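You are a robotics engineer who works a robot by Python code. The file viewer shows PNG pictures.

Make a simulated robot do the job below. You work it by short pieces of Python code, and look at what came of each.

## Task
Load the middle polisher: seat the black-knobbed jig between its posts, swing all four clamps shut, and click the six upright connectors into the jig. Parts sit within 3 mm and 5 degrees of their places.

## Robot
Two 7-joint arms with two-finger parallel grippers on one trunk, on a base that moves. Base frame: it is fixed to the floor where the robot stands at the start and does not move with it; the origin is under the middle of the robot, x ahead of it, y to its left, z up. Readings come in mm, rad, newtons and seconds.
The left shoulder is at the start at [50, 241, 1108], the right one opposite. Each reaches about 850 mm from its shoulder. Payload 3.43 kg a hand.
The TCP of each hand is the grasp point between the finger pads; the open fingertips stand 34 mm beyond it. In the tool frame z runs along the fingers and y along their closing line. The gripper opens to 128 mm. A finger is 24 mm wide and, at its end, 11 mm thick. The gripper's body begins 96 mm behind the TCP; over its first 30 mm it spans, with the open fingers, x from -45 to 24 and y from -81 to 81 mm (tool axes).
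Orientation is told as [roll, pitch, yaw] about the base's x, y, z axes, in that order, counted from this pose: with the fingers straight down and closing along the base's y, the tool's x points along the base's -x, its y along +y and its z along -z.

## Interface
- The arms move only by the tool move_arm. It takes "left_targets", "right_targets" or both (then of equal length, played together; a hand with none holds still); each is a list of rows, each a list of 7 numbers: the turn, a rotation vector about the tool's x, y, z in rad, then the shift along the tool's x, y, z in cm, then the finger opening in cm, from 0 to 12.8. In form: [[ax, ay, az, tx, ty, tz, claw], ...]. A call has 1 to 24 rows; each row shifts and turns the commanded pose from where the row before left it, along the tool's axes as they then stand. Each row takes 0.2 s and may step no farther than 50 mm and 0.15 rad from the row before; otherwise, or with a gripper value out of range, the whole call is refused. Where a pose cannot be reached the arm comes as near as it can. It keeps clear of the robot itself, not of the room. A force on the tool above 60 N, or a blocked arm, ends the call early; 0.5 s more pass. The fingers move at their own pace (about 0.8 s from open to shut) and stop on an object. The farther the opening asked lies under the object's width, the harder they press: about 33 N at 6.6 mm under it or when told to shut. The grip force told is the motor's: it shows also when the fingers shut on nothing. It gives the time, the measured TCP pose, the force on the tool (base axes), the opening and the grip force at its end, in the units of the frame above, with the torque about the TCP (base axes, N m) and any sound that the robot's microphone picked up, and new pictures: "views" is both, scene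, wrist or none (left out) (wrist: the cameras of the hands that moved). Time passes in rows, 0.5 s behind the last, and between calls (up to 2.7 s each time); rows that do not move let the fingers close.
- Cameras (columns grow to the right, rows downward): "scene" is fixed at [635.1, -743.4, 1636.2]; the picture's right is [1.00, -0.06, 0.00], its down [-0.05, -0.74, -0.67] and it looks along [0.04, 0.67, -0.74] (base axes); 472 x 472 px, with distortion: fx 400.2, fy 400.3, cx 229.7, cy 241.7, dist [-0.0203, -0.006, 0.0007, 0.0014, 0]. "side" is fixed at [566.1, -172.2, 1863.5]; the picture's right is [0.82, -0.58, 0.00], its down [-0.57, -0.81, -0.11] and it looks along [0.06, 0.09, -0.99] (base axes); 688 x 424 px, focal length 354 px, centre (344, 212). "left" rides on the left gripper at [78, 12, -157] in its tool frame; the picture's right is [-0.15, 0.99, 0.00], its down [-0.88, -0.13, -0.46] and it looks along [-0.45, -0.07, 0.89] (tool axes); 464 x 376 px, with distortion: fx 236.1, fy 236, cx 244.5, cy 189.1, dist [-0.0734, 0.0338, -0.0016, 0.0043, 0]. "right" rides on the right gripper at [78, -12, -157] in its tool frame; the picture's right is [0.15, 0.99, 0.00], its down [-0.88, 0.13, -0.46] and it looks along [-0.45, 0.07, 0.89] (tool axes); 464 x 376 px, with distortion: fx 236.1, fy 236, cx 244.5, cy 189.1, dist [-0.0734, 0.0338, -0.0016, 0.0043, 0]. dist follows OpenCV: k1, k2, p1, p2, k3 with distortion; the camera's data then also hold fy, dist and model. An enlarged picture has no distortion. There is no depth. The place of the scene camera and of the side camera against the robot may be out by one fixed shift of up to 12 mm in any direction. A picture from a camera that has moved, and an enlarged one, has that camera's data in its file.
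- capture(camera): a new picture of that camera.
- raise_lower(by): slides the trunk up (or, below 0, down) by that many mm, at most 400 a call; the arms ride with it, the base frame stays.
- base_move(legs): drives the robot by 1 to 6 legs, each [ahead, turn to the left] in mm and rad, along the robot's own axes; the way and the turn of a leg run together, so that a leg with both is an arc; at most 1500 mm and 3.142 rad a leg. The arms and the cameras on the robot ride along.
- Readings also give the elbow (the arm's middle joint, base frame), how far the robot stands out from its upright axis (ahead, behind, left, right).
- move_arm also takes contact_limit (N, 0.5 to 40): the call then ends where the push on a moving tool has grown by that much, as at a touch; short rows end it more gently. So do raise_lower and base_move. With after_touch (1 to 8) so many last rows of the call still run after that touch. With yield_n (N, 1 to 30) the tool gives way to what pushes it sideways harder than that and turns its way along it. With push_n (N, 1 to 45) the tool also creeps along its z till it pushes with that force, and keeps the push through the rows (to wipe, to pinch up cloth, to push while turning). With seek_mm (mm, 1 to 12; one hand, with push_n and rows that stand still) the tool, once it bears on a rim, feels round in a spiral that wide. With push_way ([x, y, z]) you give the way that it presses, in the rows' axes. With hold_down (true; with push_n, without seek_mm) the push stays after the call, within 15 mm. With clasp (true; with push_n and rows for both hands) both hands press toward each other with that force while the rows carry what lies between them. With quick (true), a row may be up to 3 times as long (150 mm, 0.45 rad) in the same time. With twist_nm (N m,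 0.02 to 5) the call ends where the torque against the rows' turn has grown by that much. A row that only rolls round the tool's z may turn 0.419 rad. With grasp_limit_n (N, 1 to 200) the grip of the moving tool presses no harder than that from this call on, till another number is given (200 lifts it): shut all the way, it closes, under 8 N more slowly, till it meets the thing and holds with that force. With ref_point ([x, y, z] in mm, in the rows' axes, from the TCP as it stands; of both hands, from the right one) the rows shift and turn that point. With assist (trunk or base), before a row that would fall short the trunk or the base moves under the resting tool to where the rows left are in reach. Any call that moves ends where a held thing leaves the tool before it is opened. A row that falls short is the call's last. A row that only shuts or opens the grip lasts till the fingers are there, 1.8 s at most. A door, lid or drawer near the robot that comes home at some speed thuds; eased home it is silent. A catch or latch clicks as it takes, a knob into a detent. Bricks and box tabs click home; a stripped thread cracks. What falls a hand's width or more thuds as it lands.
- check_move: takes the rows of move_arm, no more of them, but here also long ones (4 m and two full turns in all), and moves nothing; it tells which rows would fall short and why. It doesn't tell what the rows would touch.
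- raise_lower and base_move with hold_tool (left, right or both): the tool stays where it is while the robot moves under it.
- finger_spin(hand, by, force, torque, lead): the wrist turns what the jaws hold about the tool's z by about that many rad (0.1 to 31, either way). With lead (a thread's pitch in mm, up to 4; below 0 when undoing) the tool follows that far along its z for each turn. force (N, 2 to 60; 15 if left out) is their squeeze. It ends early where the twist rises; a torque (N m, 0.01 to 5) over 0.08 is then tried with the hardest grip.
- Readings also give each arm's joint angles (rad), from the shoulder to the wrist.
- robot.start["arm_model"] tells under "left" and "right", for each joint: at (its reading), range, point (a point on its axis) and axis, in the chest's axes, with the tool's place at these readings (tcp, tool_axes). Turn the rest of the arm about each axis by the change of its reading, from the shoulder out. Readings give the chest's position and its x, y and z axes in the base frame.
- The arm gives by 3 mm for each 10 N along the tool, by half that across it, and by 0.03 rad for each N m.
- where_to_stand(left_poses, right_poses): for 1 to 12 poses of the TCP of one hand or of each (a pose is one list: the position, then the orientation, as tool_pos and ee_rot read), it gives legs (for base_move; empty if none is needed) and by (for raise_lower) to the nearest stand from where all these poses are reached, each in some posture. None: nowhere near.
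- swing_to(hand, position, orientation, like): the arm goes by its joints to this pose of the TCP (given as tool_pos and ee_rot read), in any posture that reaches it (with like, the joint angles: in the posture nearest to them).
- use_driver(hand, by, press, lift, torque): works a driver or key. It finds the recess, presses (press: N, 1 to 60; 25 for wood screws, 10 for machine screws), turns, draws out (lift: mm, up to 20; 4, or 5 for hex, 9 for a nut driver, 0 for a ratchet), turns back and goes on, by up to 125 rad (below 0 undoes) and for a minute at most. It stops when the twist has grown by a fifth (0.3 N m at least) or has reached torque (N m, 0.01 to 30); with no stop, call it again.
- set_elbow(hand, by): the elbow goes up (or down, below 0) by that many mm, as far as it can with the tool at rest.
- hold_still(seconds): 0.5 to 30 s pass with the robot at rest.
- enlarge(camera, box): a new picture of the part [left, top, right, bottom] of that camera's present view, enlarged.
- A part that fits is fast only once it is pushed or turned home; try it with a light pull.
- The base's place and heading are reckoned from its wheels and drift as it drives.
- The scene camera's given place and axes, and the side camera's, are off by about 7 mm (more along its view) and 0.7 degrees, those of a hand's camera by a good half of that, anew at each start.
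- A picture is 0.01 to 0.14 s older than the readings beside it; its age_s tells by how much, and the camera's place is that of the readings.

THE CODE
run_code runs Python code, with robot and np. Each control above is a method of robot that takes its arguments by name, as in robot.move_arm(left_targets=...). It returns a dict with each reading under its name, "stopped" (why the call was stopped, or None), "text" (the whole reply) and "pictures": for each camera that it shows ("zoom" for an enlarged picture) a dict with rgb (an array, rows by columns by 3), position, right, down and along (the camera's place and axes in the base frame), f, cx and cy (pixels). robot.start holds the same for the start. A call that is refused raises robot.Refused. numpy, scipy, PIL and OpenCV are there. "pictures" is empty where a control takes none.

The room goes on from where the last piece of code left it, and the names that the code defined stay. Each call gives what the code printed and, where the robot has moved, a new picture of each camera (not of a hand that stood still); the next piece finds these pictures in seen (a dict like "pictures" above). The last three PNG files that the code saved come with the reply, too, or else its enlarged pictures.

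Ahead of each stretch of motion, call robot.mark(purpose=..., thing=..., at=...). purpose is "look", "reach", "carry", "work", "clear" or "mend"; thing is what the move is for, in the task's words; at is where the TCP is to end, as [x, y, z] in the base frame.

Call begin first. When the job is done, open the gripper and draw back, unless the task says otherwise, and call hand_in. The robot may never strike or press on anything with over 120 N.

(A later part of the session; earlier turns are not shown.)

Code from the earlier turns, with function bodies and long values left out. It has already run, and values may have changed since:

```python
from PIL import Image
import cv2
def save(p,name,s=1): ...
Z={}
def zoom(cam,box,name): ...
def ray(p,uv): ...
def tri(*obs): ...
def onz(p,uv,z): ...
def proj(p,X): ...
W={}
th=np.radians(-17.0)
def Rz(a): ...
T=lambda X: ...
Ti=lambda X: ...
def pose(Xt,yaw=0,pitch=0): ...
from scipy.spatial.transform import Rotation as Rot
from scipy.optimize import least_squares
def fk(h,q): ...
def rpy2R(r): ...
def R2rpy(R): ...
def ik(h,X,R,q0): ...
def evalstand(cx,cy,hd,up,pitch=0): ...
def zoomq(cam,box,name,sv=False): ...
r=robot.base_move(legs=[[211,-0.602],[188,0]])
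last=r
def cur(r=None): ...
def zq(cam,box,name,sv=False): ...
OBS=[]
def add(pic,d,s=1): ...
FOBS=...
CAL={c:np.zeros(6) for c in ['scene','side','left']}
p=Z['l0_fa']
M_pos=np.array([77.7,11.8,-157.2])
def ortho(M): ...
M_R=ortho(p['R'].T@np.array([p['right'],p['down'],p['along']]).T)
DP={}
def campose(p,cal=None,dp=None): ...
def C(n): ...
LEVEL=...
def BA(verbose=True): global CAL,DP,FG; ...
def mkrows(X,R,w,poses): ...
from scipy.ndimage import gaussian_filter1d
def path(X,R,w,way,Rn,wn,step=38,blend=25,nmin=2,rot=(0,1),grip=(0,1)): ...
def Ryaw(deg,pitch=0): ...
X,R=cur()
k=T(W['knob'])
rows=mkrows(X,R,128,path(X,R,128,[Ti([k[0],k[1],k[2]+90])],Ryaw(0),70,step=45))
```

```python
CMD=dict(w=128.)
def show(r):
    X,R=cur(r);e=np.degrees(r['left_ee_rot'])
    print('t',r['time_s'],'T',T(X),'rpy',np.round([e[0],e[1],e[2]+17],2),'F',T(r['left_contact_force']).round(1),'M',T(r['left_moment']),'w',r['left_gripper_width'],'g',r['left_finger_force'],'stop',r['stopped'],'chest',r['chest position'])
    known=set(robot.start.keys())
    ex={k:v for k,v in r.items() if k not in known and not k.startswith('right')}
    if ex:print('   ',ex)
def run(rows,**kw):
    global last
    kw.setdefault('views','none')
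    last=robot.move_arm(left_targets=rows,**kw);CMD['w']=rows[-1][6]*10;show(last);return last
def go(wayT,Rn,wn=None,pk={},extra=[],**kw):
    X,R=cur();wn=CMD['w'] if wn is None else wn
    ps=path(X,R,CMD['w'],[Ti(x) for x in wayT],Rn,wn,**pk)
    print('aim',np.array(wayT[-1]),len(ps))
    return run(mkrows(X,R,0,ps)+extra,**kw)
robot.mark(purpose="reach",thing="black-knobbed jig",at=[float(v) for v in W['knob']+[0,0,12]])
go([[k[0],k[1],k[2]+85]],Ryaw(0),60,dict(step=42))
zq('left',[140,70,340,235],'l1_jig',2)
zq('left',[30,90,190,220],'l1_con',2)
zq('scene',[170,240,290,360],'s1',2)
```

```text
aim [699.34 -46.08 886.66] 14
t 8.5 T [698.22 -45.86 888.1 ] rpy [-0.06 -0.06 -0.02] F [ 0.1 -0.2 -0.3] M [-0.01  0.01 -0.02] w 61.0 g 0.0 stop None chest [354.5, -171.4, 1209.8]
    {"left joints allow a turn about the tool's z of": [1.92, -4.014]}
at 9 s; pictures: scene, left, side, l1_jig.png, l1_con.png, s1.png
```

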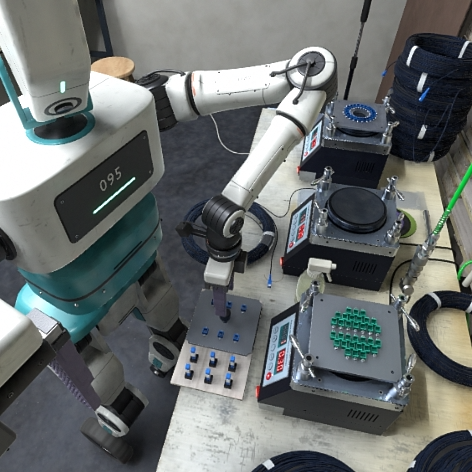

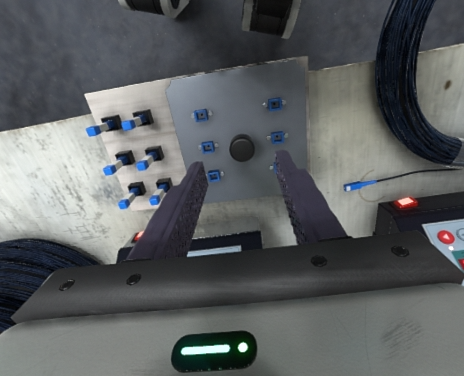

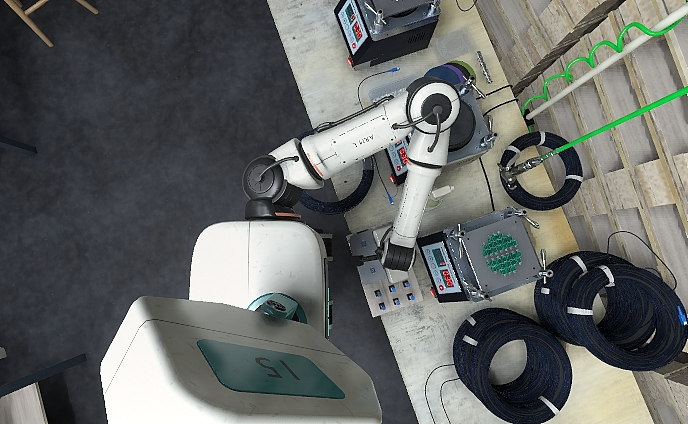

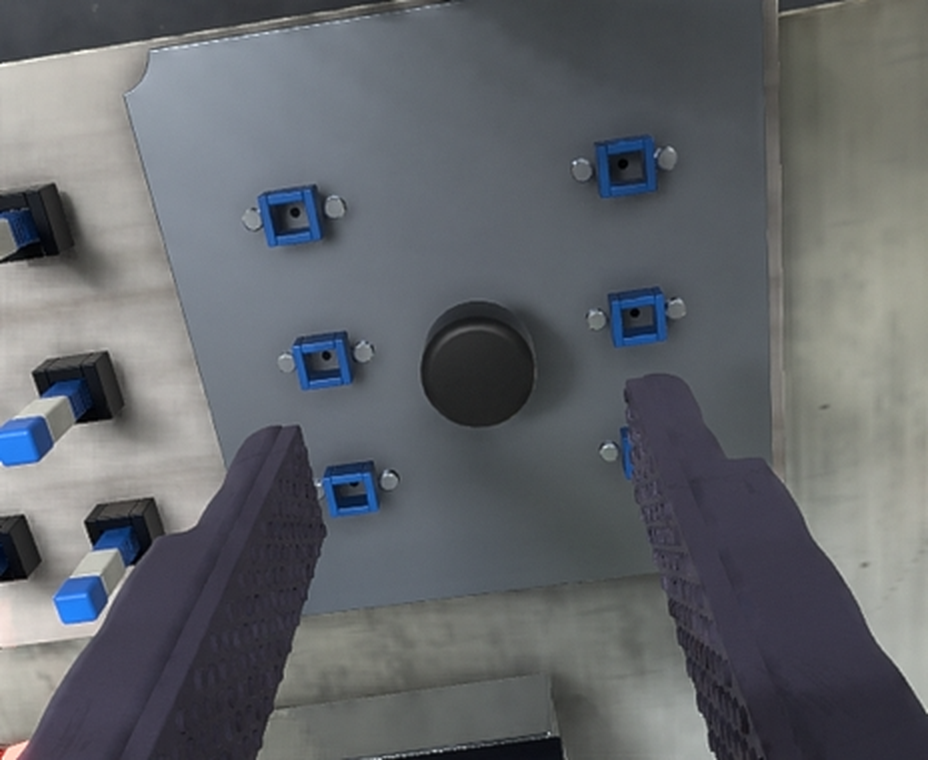

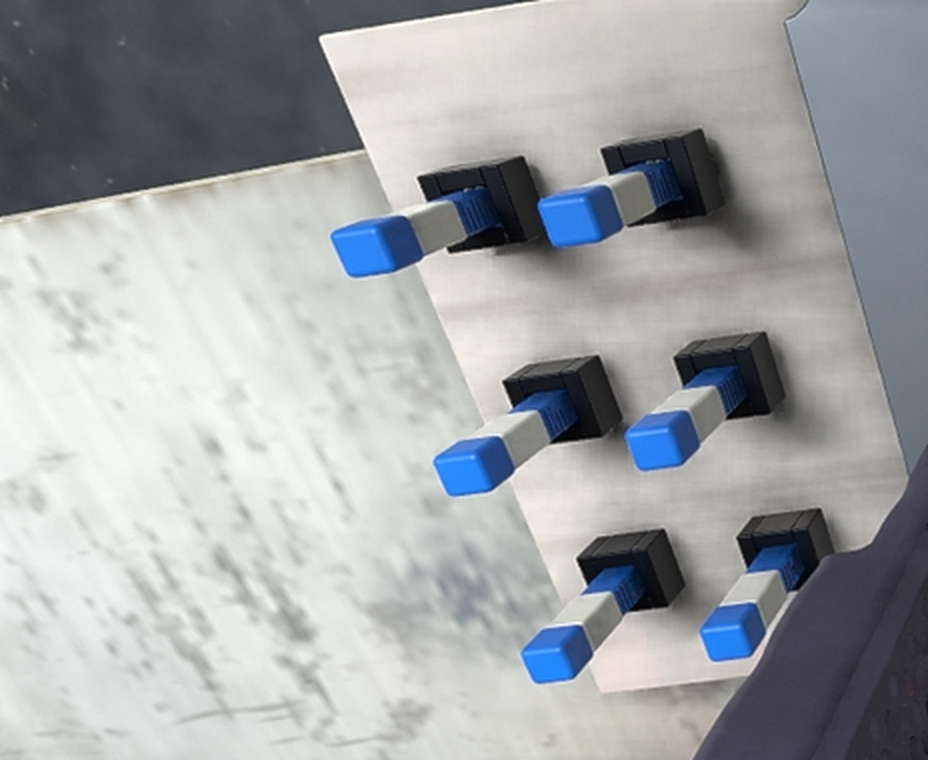

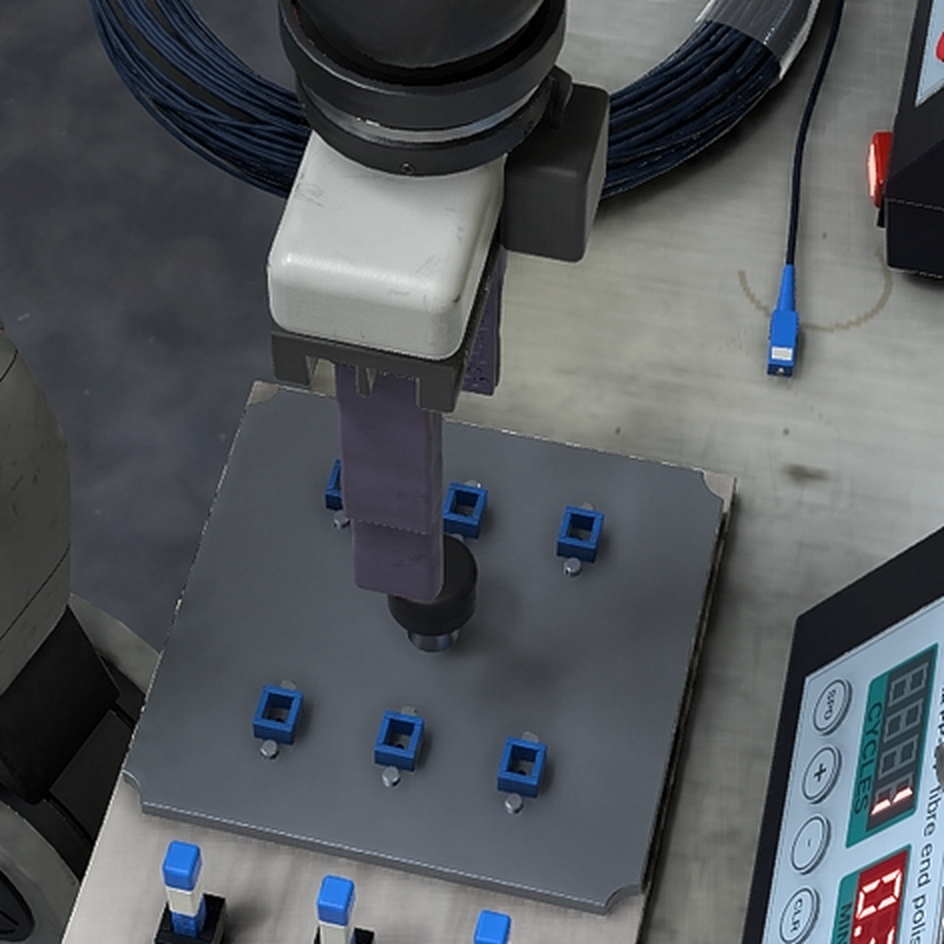

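```python
add('l1_jig',dict(S1=(626.5,169),S2=(638.5,320),S4=(291,218.5),S5=(323,364),S6=(351,492.5),knob=(478,373)),2)
add('l1_con',dict(C1=(570,219),C2=(655,446),C3=(727,638),C4=(362,251),C5=(464,471),C6=(550,660)),2)
FOBS+=[('l1_jig',(12,-1),(299,426)),('l1_jig',(12,1),(626,380))]
BA()
def overlay(n,polys,s=2,name=None):
    p=C(n);im=cv2.resize(np.array(p['rgb']),None,fx=s,fy=s,interpolation=cv2.INTER_CUBIC)
    for P in polys:
        a=proj(p,np.array([Ti(x) for x in P]))*s-0.5
        if len(a)==1: cv2.drawMarker(im,tuple(np.round(a[0]).astype(int)),(255,0,0),0,9,1)
        else: cv2.polylines(im,[np.round(a*16).astype(np.int32)],True,(255,255,0),1,cv2.LINE_AA,4)
    Image.fromarray(im).save((name or n)+'.png');return im
def circ(c,r,z=None): return [[c[0]+r*np.cos(a),c[1]+r*np.sin(a),c[2] if z is None else z] for a in np.linspace(0,2*np.pi,40)]
def rect(c,a,b,z=None,yaw=0): return [np.array([c[0],c[1],c[2] if z is None else z])+Rz(np.radians(yaw))@[i*a/2,j*b/2,0] for i,j in[(-1,-1),(1,-1),(1,1),(-1,1)]]
for n,uv in [('hole1',[('l1_jig',(311.5,82)),('s_jig2',(170,109)),('d_jig2',(247,157))]),('hole4',[('l1_jig',(147.5,106)),('s_jig2',(119.5,283.5)),('d_jig2',(299.5,316.5))]),('J3b',[('l1_jig',(75,25.5)),('d_jig2',(238,393)),('s_jig2',(3,326))]),('J3a',[('l1_jig',(62,48)),('d_jig2',(260,404)),('s_jig2',(17,349))]),('B1',[('l1_con',(160,19)),('d_jig',(296,412)),('s_jig',(56,372))])]:
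    X,e=tri(*[(C(a),b) for a,b in uv]);print(n,T(X),e)
Jc=T(np.mean([W['S%d'%i] for i in range(1,7)],0));print(Jc)
k=T(W['knob'])
overlay('s_jig2',[circ(Jc,15,k[2]-3),circ(Jc,15,k[2]-18),rect(Jc,158,154,Jc[2]-11)]+[rect(T(W['S%d'%i]),14,16) for i in range(1,7)])
overlay('l1_jig',[circ(Jc,15,k[2]-3),rect(Jc,158,154,Jc[2]-11)]+[rect(T(W['S%d'%i]),14,16) for i in range(1,7)])
c=T(W['C5']);c2=T(W['C2'])
_=overlay('s_con',[rect(c,11,13,c[2]-1),rect(c,11,13,c[2]-14),rect(c,8,10,c[2]-28),rect(c,18,20,c[2]-40),rect(c,18,20,c[2]-52)])
```

```text
d_con 0.8 C1; d_jig2 0.4 S6; d_p1 0.9 H1; d_p2 1.3 H2; d_p34 0.8 H3; d_pol_near 0.4 N4; l0_jig 0.6 C5; l0_near 0.9 N4; l0_pol 2.9 H1; l1_con 0.6 C4; l1_jig 0.6 S4; s_con 0.6 C3; s_jig2 0.7 S4; s_pol_near 0.5 N2; s_postsL 0.8 scr1; s_postsR 1.8 H2; F l0_fa [-0.4 -0.2]; F l0_fa [0.4 0.4]; F l0_fb [0.4 0.2]; F l0_fb [-0.2 -0.3]; F s0_fing [0.3 0.1]; F s0_fing [ 0. -0.]; F l1_jig [ 0.6 -0.6]; F l1_jig [-0.5  0.2]; 
scene [ -3.21 -10.97  -7.92] [-0.39 -0.16 -0.06]
side [-1.91 -3.99 -6.54] [-0.07 -0.29  0.14]
left [-0.23  2.61  0.34] [-0.11 -0.18 -0.2 ]
fg [-0.24  0.6  -0.02]
[ 654.3 -248.   888.1] [ 0.31 -0.25 -0.08] [-0.05 -0.03  0.07]
[ 672.3 -368.6 1317.8] [-0.3   0.28  0.11] [ 0.05 -0.01 -0.06]
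C1 [ 654.04 -157.41  806.69]; C2 [ 698.94 -157.29  806.68]; C3 [ 744.01 -157.47  806.58]; C4 [ 654.02 -197.66  806.72]; C5 [ 698.95 -197.57  806.53]; C6 [ 743.99 -197.57  806.51]; H1 [848.59 261.91 972.  ]; H2 [1070.79  257.86  971.73]; H3 [861.44 205.29 973.57]; H4 [1066.23  212.17  972.46]; N1 [884.46 -55.59 993.81]; N2 [1047.92  -52.1   993.83]; N3 [ 887.48 -213.84  993.8 ]; N4 [1050.96 -210.54  993.79]; P1 [883.56 310.74 993.78]; P2 [1046.96  312.26  993.82]; P3 [885.31 151.95 993.86]; P4 [1048.97  154.04  993.77]; S1 [661.3   -3.24 772.91]; S2 [699.12  -3.15 772.88]; S3 [737.15  -3.18 772.86]; S4 [661.06 -87.06 772.88]; S5 [698.93 -87.12 772.85]; S6 [736.92 -87.19 772.87]; knob [698.86 -45.03 799.55]; n1 [902.57 -72.95 966.26]; n2 [1030.88  -70.41  966.35]; n3 [ 904.92 -195.3   966.02]; n4 [1033.31 -192.72  966.31]; scr1 [912.31 317.48 932.66]; scr2 [1018.57  318.71  932.68]; scr3 [914.21 145.07 932.73]; scr4 [1020.63  146.7   932.67]; 
hole1 [660.55  -3.59 770.4 ] [0.1, 0.7, 0.8]
hole4 [660.94 -87.11 766.35] [0.3, 0.4, 0.4]
J3b [ 619.65 -114.13  761.94] [0.2, 0.3, 0.5]
J3a [ 628.41 -122.87  762.84] [0.2, 0.4, 0.6]
B1 [ 617.89 -222.46  755.08] [0.3, 1.0, 0.8]
[699.08 -45.16 772.87]
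at 9 s; pictures: s_jig2.png, l1_jig.png, s_con.png
```

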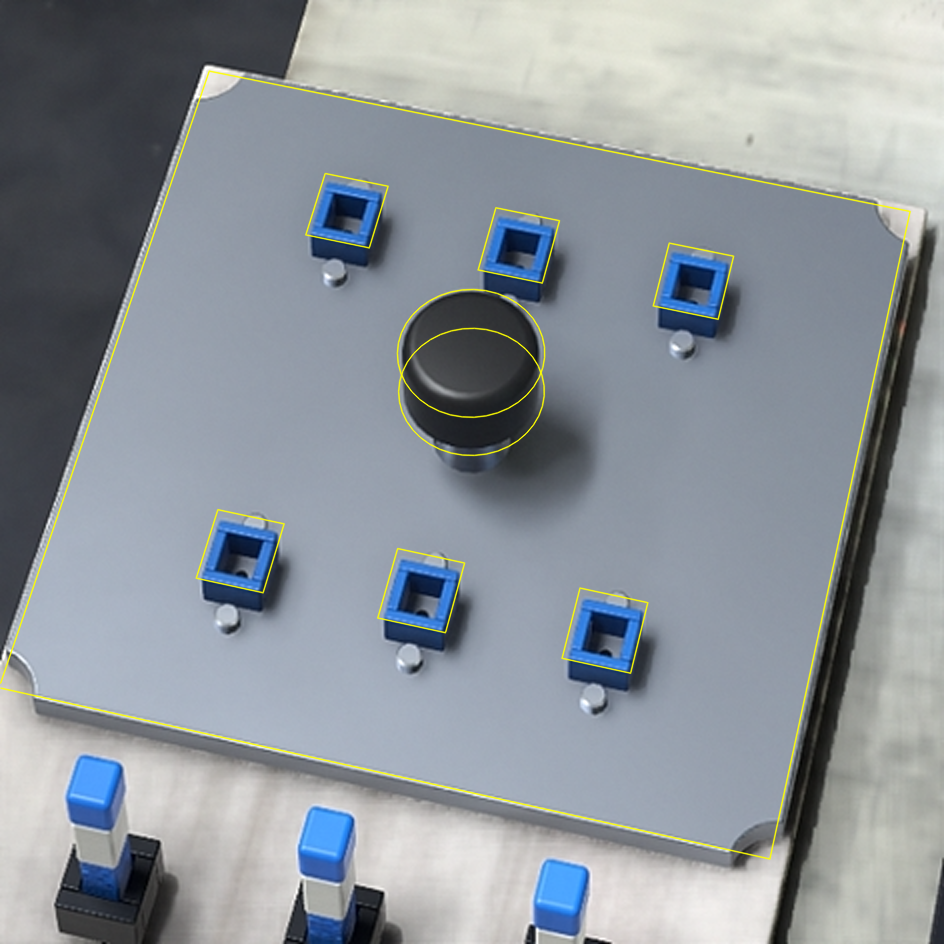

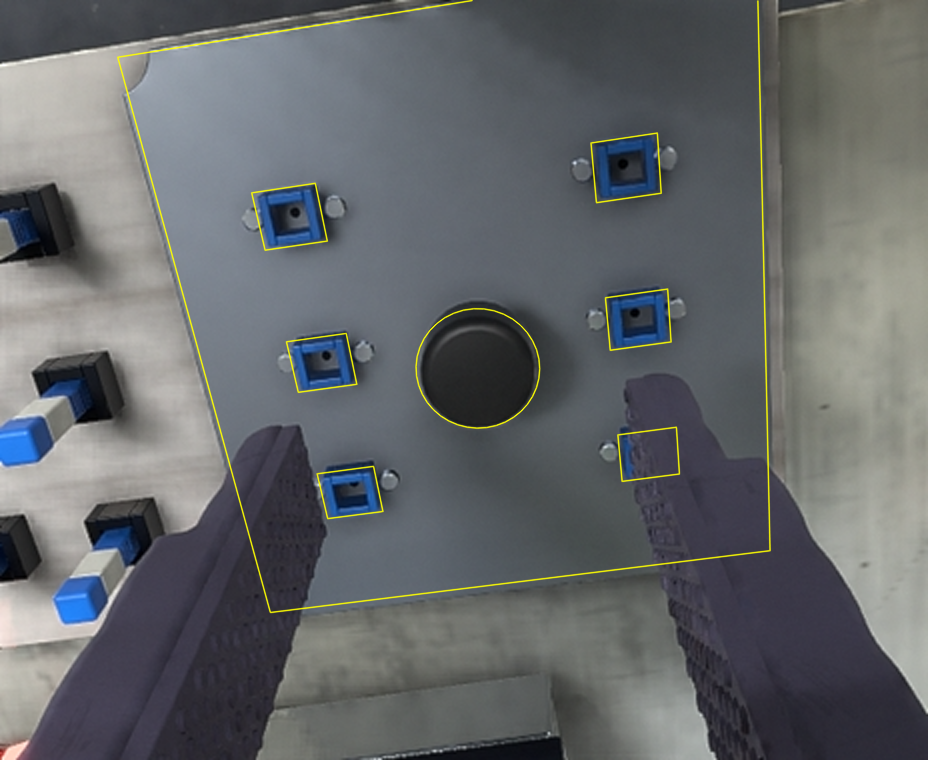

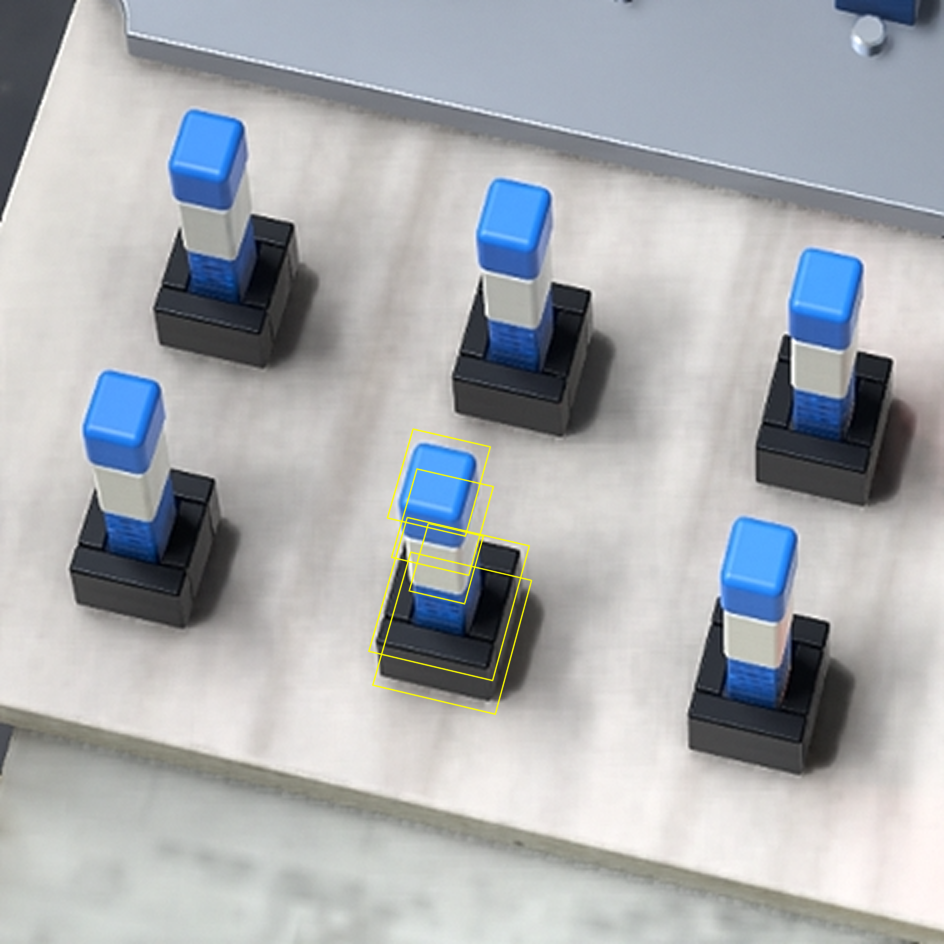

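```python
still=lambda w,n=1:[[0,0,0,0,0,0,w/10]]*n
go([[698.9,-45.1,813]],Ryaw(0),44,dict(step=22),extra=still(44)+still(0,2))
zq('left',[100,60,400,290],'l2_jig',2)
zq('scene',[185,280,265,360],'s2',2)
```

```text
aim [698.9 -45.1 813. ] 5
t 11.0 T [700.08 -44.77 812.1 ] rpy [0.06 0.23 0.1 ] F [-0.3 -2.1  0.2] M [ 0.08  0.04 -0.03] w 27.2 g 33.0 stop None chest [354.5, -171.5, 1209.3]
    {'left_mean force': [-0.26, -0.56, -0.15], "left joints allow a turn about the tool's z of": [2.094, -4.712]}
at 11 s; pictures: scene, left, side, l2_jig.png, s2.png
```

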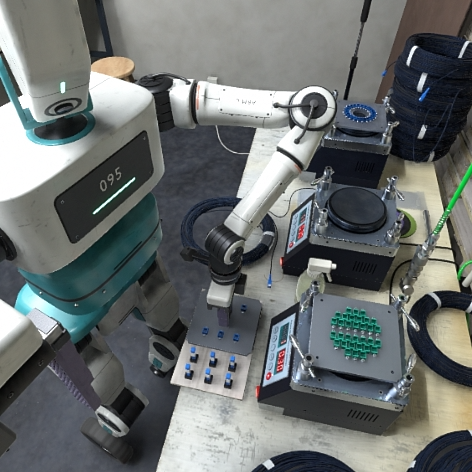

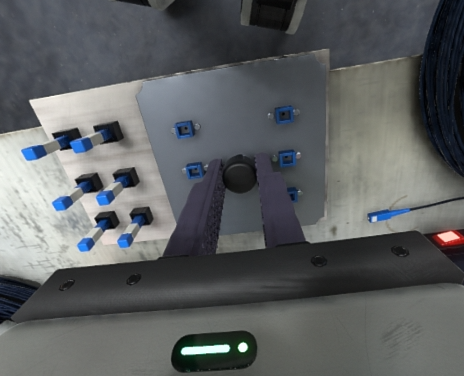

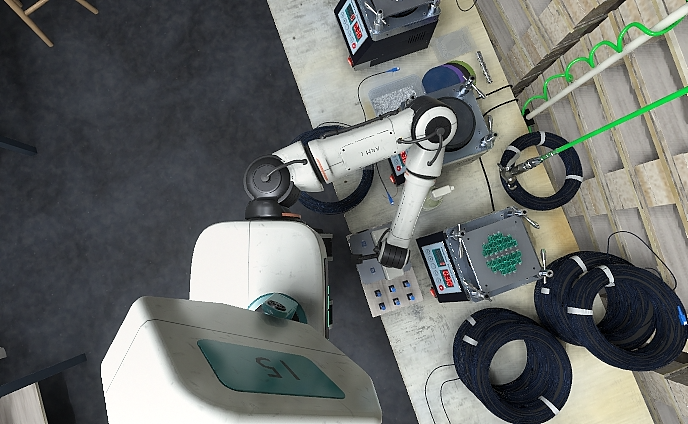

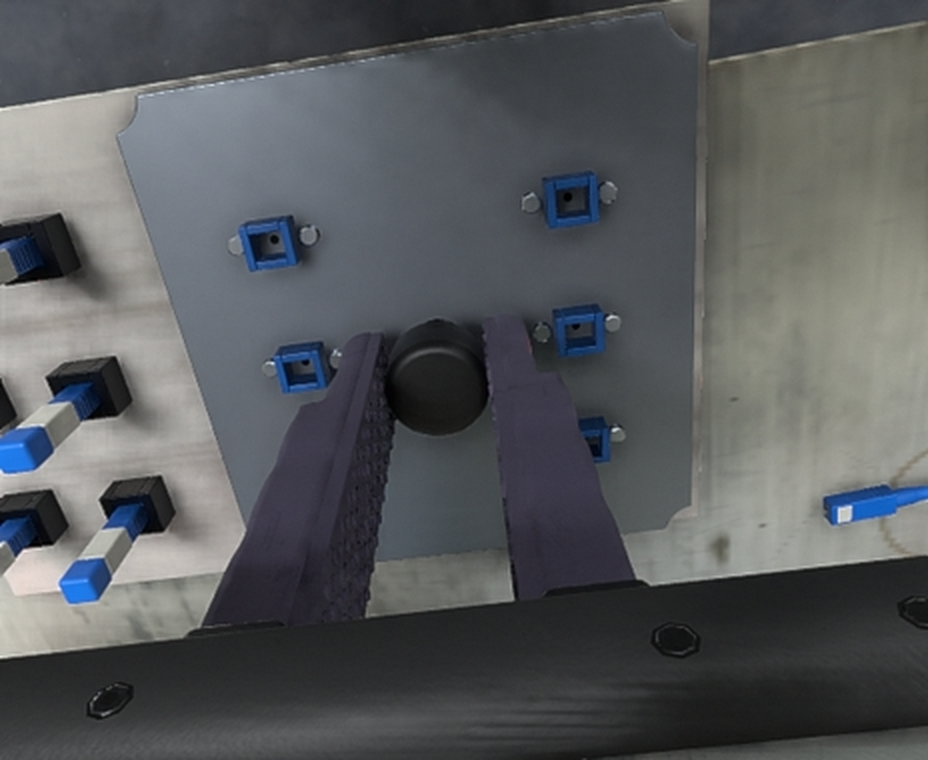

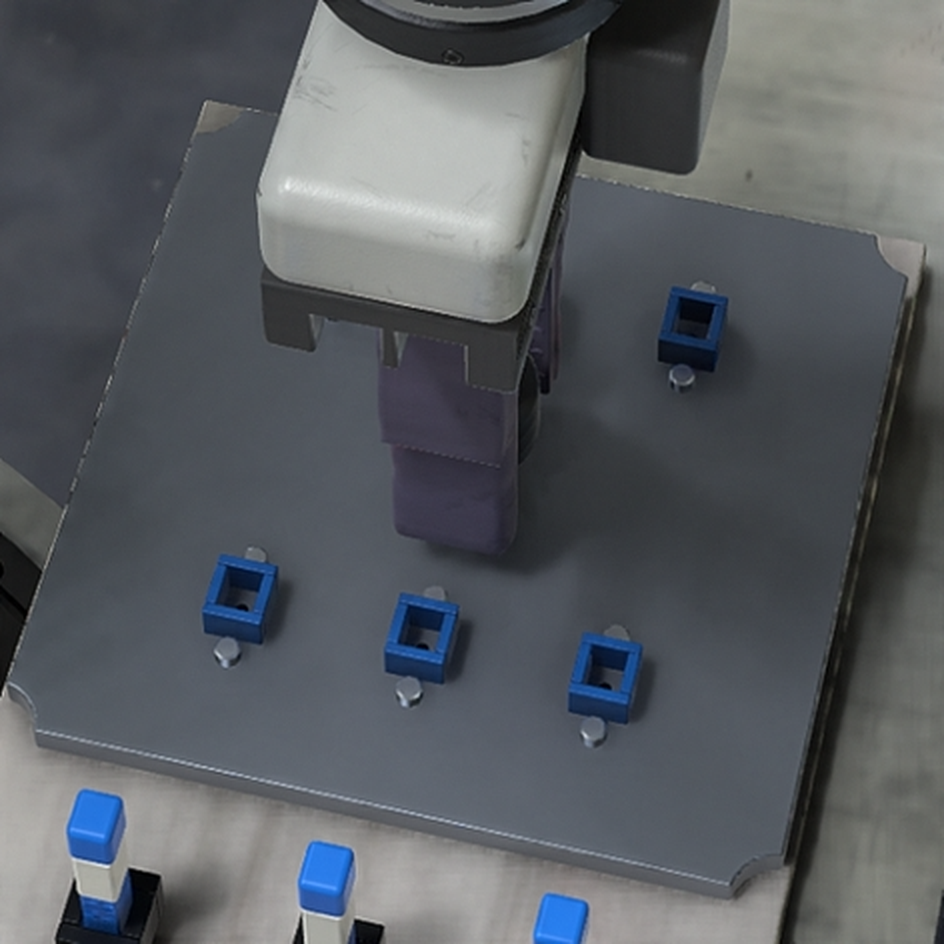

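```python
CMD['X']=Ti([700.05,-45.1,811.8]);CMD['R']=Ryaw(0.05,0.12)
def run(rows,sync=0.25,**kw):
    global last
    kw.setdefault('views','none')
    last=robot.move_arm(left_targets=rows,**kw);CMD['w']=rows[-1][6]*10
    X,R=CMD['X'],CMD['R']
    for r in rows: X=X+R@np.array(r[3:6])*10;R=R@Rot.from_rotvec(r[:3]).as_matrix()
    Xm,Rm=cur()
    if last['stopped'] or 'push_n' in kw or 'yield_n' in kw or np.linalg.norm(X-Xm)>5: sync=1
    print('cmd',T(X),'read-cmd',T(Xm-X))
    CMD['X']=X+sync*(Xm-X);CMD['R']=R@Rot.from_rotvec(sync*Rot.from_matrix(R.T@Rm).as_rotvec()).as_matrix()
    show(last);return last
def plan(wayT,Rn,wn=None,pk={}):
    X,R=CMD['X'],CMD['R'];wn=CMD['w'] if wn is None else wn
    return mkrows(X,R,0,path(X,R,CMD['w'],[Ti(x) for x in wayT],Rn,wn,**pk))
def go(wayT,Rn,wn=None,pk={},extra=[],**kw): return run(plan(wayT,Rn,wn,pk)+extra,**kw)
Pc=T(np.mean([W['P%d'%i] for i in range(1,5)],0));print(Pc)
rows=plan([[699,-45,910],[730,60,1088],[Pc[0],Pc[1],1088],[Pc[0],Pc[1],1066]],Ryaw(0.65),0,dict(step=36,blend=22))
print(len(rows),robot.check_move(left_targets=rows)['text'])
robot.mark(purpose="carry",thing="black-knobbed jig",at=[float(v) for v in Ti([Pc[0],Pc[1],1015])])
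run(rows)
zq('left',[100,60,400,290],'l3_jig',2)
zq('scene',[300,130,430,260],'s3',2)
zq('side',[395,65,515,185],'d3',2)
```

```text
[966.2  232.25 993.81]
22 every row is in reach
cmd [ 966.2   232.25 1066.  ] read-cmd [-0.68 -2.52  0.1 ]
t 16.4 T [ 965.52  229.73 1066.1 ] rpy [0.17 0.   0.27] F [ -0.6   0.1 -12.9] M [ 0.01 -0.01 -0.04] w 27.2 g 33.0 stop None chest [357.3, -171.9, 1208.8]
    {"left joints allow a turn about the tool's z of": [0.349, -5.585]}
at 16 s; pictures: scene, left, side, l3_jig.png, s3.png, d3.png
```

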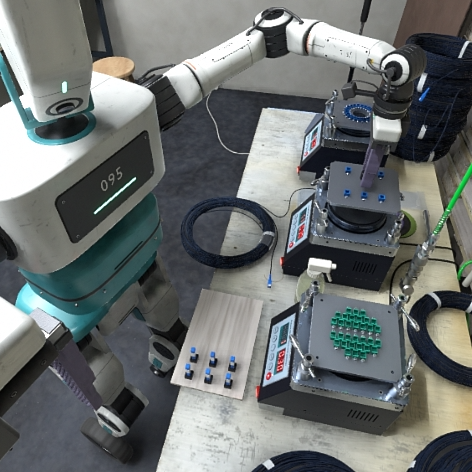

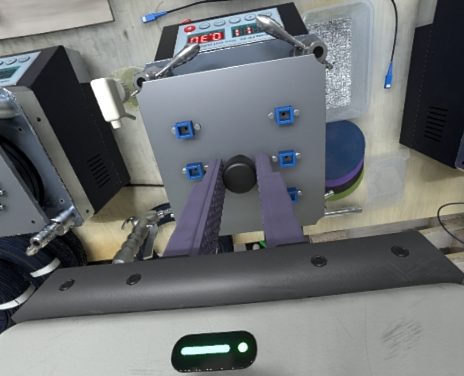

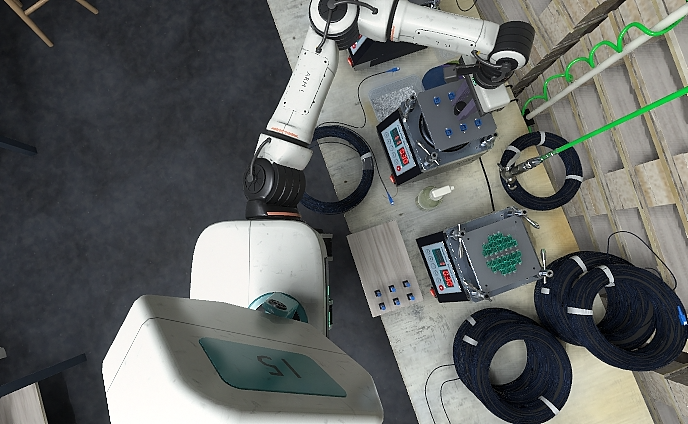

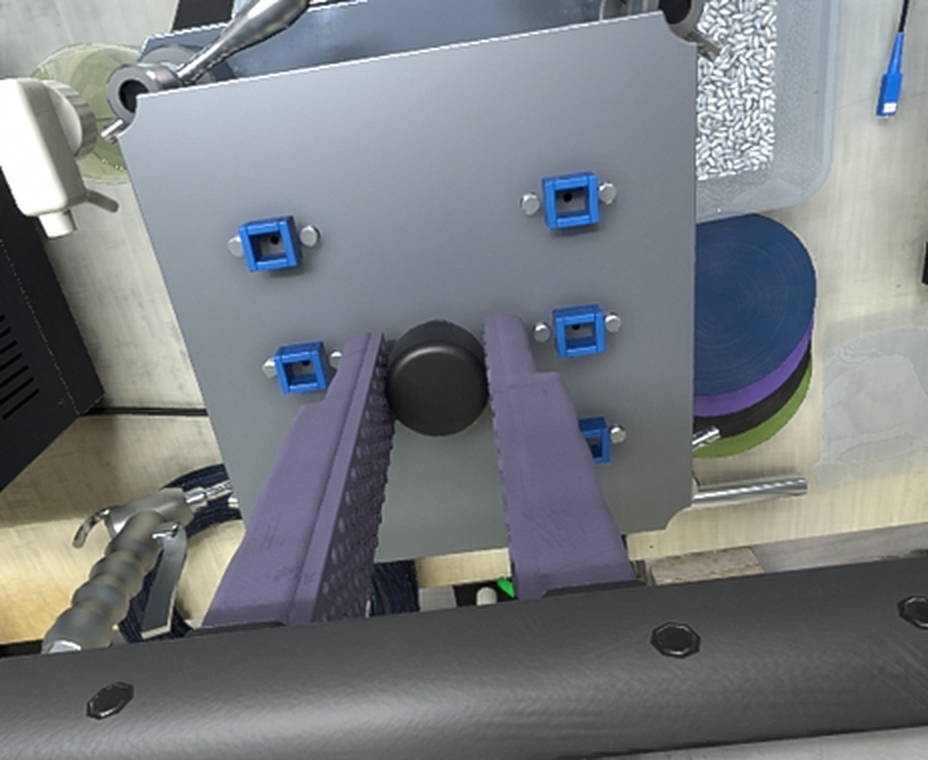

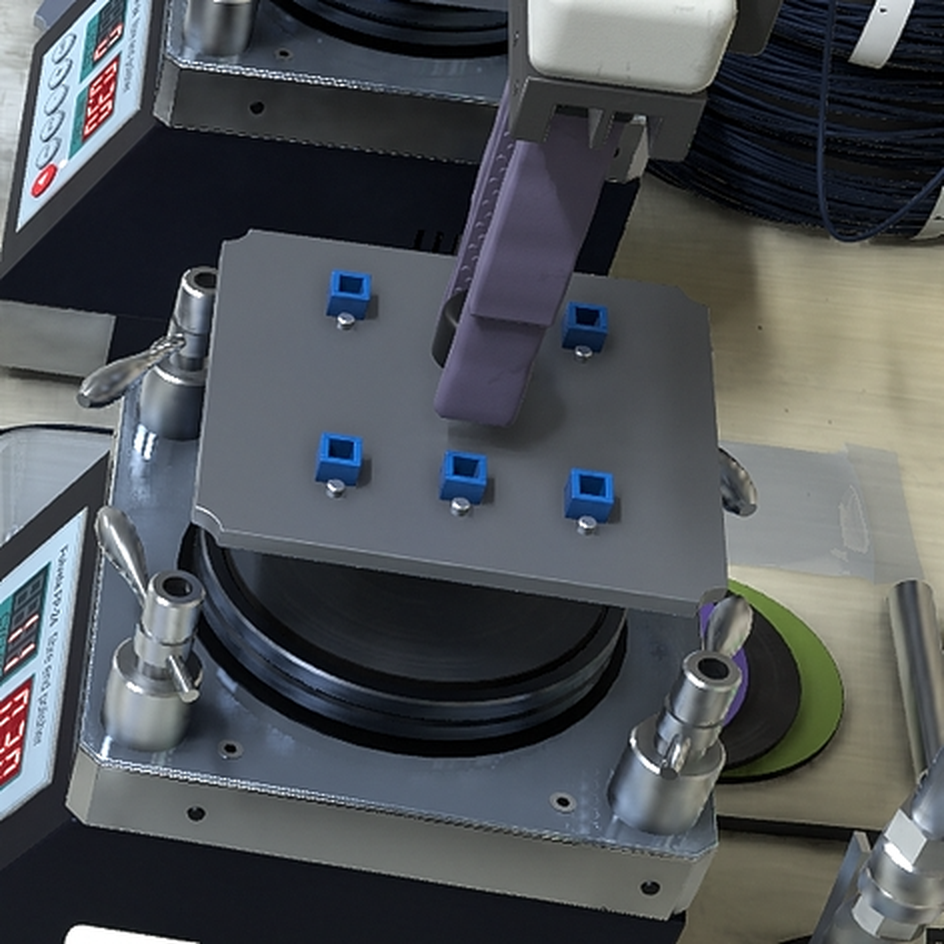

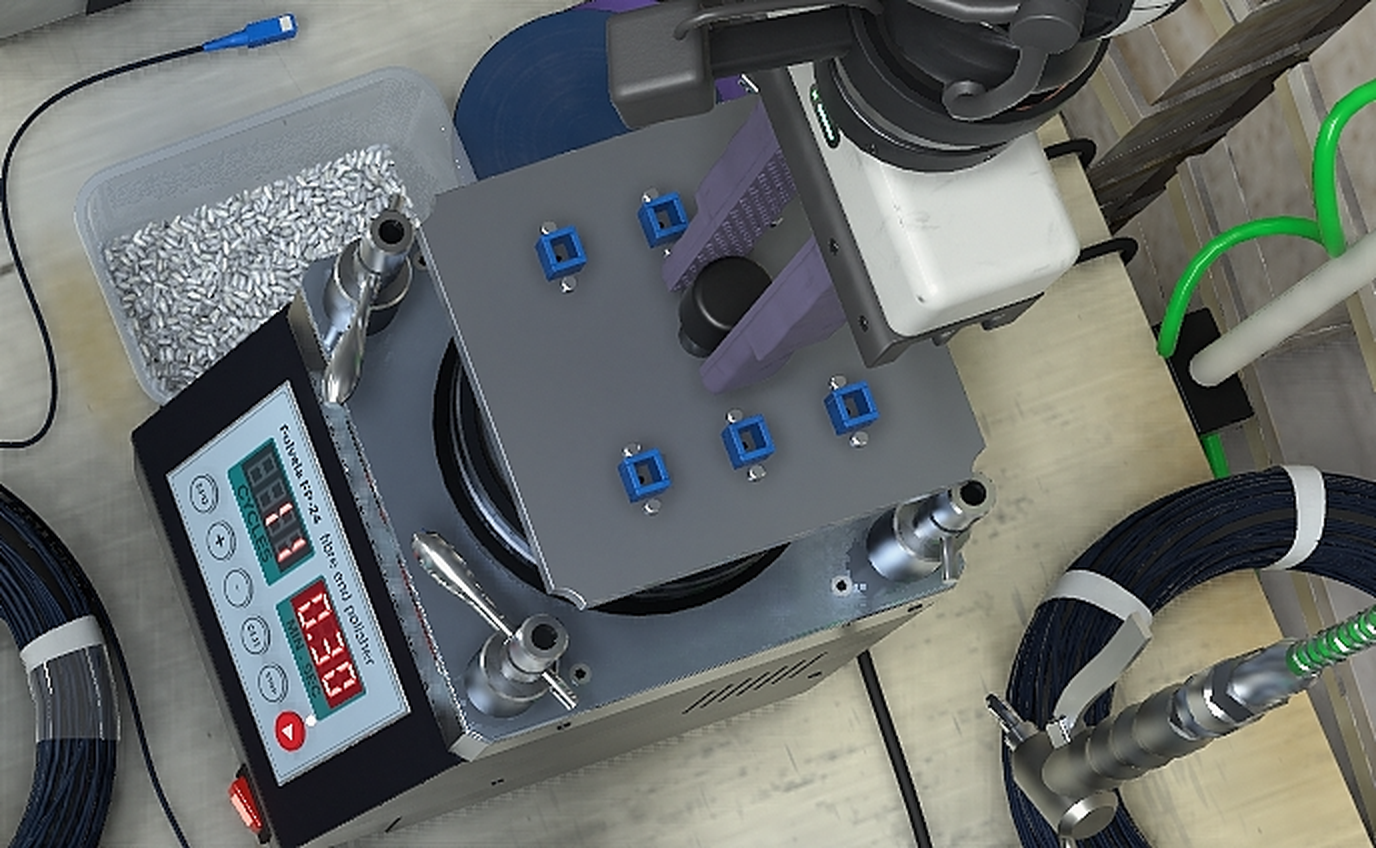

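```python
add('s3',dict(A1=(351,281),A3=(588,313.5),A4=(341,445.5),A5=(465,463),A6=(591,481),P3=(177,585),P4=(713,667)),2)
add('d3',dict(A1=(565,247),A2=(667.5,214),A4=(648,472),A5=(752.5,438),A6=(857,405),P1=(391,232.5),P3=(544.5,636.5),P4=(973,494)),2)
add('l3_jig',dict(A1=(572,203.5),A2=(581,335),A4=(268,247.5),A5=(300,372),P3=(131,97)),2)
add('l2_jig',dict(S1=(572,203),S2=(581,334.5),S4=(268,247),S5=(300,371.5),C3=(80,588)),2)
zq('left',[120,5,350,110],'l3_posts',2)
BA()
SL={1:(-38,42),2:(0,42),3:(38,42),4:(-38,-42),5:(0,-42),6:(38,-42)}
def fit2(d):
    a=np.array([SL[i] for i in d],float);b=np.array([d[i][:2] for i in d]);ac=a-a.mean(0);bc=b-b.mean(0)
    ang=np.arctan2((ac[:,0]*bc[:,1]-ac[:,1]*bc[:,0]).sum(),(ac*bc).sum());c=b.mean(0)-Rz(ang)[:2,:2]@a.mean(0)
    return c,round(np.degrees(ang),2),np.abs(b-c-a@Rz(ang)[:2,:2].T).max().round(2)
print(fit2({i:T(W['A%d'%i]) for i in (1,2,4,5,6)}))
Pc=T(np.mean([W['P%d'%i] for i in range(1,5)],0));print(Pc)
print([np.degrees(np.arctan2(*T(W[b]-W[a])[[1,0]])) for a,b in [('P1','P2'),('P3','P4'),('P3','P1'),('P4','P2')]])
_=overlay('l3_posts',[circ(T(W[n]),r) for n in('P1','P3') for r in (4.5,9)])
```

```text
d3 1.2 P1; d_con 0.8 C1; d_jig2 0.4 S6; d_p1 0.8 H1; d_p2 1.3 H2; d_p34 0.8 H4; d_pol_near 0.3 N1; l0_jig 0.6 C5; l0_near 0.9 N4; l0_pol 2.9 H1; l1_con 0.6 C4; l1_jig 0.6 S4; l2_jig 0.4 S2; l3_jig 0.9 P3; s3 0.7 P4; s_con 0.7 C3; s_jig2 0.8 S4; s_pol_near 0.4 N2; s_postsL 0.7 P3; s_postsR 1.7 H2; F l0_fa [-0.5  0. ]; F l0_fa [0.4 0.6]; F l0_fb [ 0.3 -0.1]; F l0_fb [-0.2 -0.5]; F s0_fing [0.4 0.1]; F s0_fing [ 0.3 -0. ]; F l1_jig [ 0.6 -0.5]; F l1_jig [-0.7  0.2]; 
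scene [-3.41 -9.84 -8.97] [-0.4  -0.14 -0.09]
side [-1.29 -3.9  -8.04] [-0.09 -0.26  0.09]
left [-0.33  2.73  0.57] [-0.09 -0.19 -0.16]
fg [-0.26  0.53 -0.02]
[ 654.3 -248.   888.1] [ 0.15 -0.35  0.23] [-0.07 -0.02  0.08]
[ 656.4 -247.5  812.1] [ 0.01 -0.57 -0.03] [-0.01  0.    0.  ]
[ 672.3 -368.6 1317.8] [-0.45  0.44 -0.26] [ 0.06  0.   -0.05]
[ 990.5  -62.6 1066.1] [0.28 0.5  0.09] [ 0.03 -0.03 -0.05]
A1 [ 926.22  271.98 1030.08]; A2 [ 963.29  272.09 1030.97]; A4 [ 926.49  188.71 1029.09]; A5 [ 964.06  188.73 1029.63]; A6 [1001.72  187.79 1031.14]; C1 [ 653.84 -157.29  807.44]; C2 [ 698.65 -157.19  807.43]; C3 [ 743.6  -157.4   807.32]; C4 [ 653.8  -197.45  807.46]; C5 [ 698.63 -197.39  807.28]; C6 [ 743.57 -197.41  807.26]; H1 [848.26 260.98 972.37]; H2 [1069.89  256.75  972.09]; H3 [861.03 204.49 973.92]; H4 [1065.31  211.18  972.83]; N1 [883.83 -55.83 994.31]; N2 [1046.86  -52.47  994.33]; N3 [ 886.76 -213.72  994.29]; N4 [1049.82 -210.53  994.29]; P1 [883.1  309.46 994.28]; P2 [1046.08  310.95  994.31]; P3 [884.79 151.08 994.45]; P4 [1047.95  153.11  994.3 ]; S1 [661.16  -3.47 773.75]; S2 [698.88  -3.38 773.71]; S3 [736.84  -3.47 773.71]; S4 [660.92 -87.12 773.73]; S5 [698.65 -87.2  773.69]; S6 [736.56 -87.29 773.71]; knob [698.62 -45.19 800.31]; n1 [901.92 -73.14 966.66]; n2 [1029.91  -70.69  966.76]; n3 [ 904.19 -195.22  966.45]; n4 [1032.27 -192.73  966.74]; scr1 [911.83 316.34 933.12]; scr2 [1017.82  317.47  933.15]; scr3 [913.63 144.35 933.19]; scr4 [1019.78  145.9   933.13]; 
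(array([963.95, 230.27]), np.float64(0.04), np.float64(0.63))
[965.48 231.15 994.33]
[np.float64(0.5218237429672892), np.float64(0.7105791086598044), np.float64(90.61314879927868), np.float64(90.6805726217878)]
at 16 s; pictures: l3_posts.png
```

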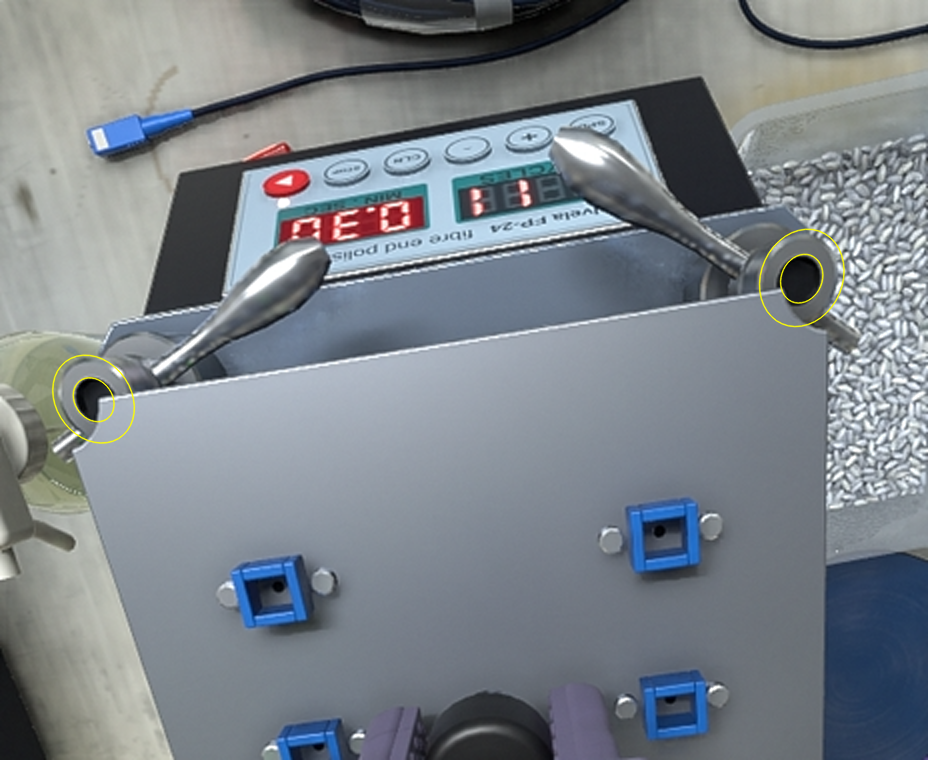

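```python
c=T(CMD['X']);Rn=Rz(np.radians(0.5))@CMD['R']
x,y=c[0]+1.4,c[1]+0.9
zs=c[2]-np.cumsum([4,4,3,3,3,3,4,5,5,5,4,3,2,2,2,2,2,2])
rows=mkrows(CMD['X'],CMD['R'],0,[(Ti([x,y,z]),Rn,0) for z in zs])
run(rows,contact_limit=7)
zq('left',[100,40,400,290],'l4_jig',2)
zq('scene',[300,140,430,270],'s4',2)
zq('side',[395,65,515,185],'d4',2)
```

```text
cmd [ 967.43  232.52 1008.03] read-cmd [-1.38 -1.79 24.77]
t 19.0 T [ 966.05  230.73 1032.8 ] rpy [0.17 0.52 0.79] F [  0.1  -0.5 -13.4] M [ 0.03 -0.02 -0.03] w 27.2 g 32.8 stop stopped in row 11 (left hand): the force on the tool changed by as much as was asked; the commanded pose now lies on the row's line, as far along as the tool got chest [357.4, -171.9, 1208.8]
    {"left joints allow a turn about the tool's z of": [0.349, -5.585], 'stopped in row 11 (left hand)': "the force on the tool changed by as much as was asked; the commanded pose now lies on the row's line, as far along as the tool got"}
at 19 s; pictures: scene, left, side, l4_jig.png, s4.png, d4.png
```

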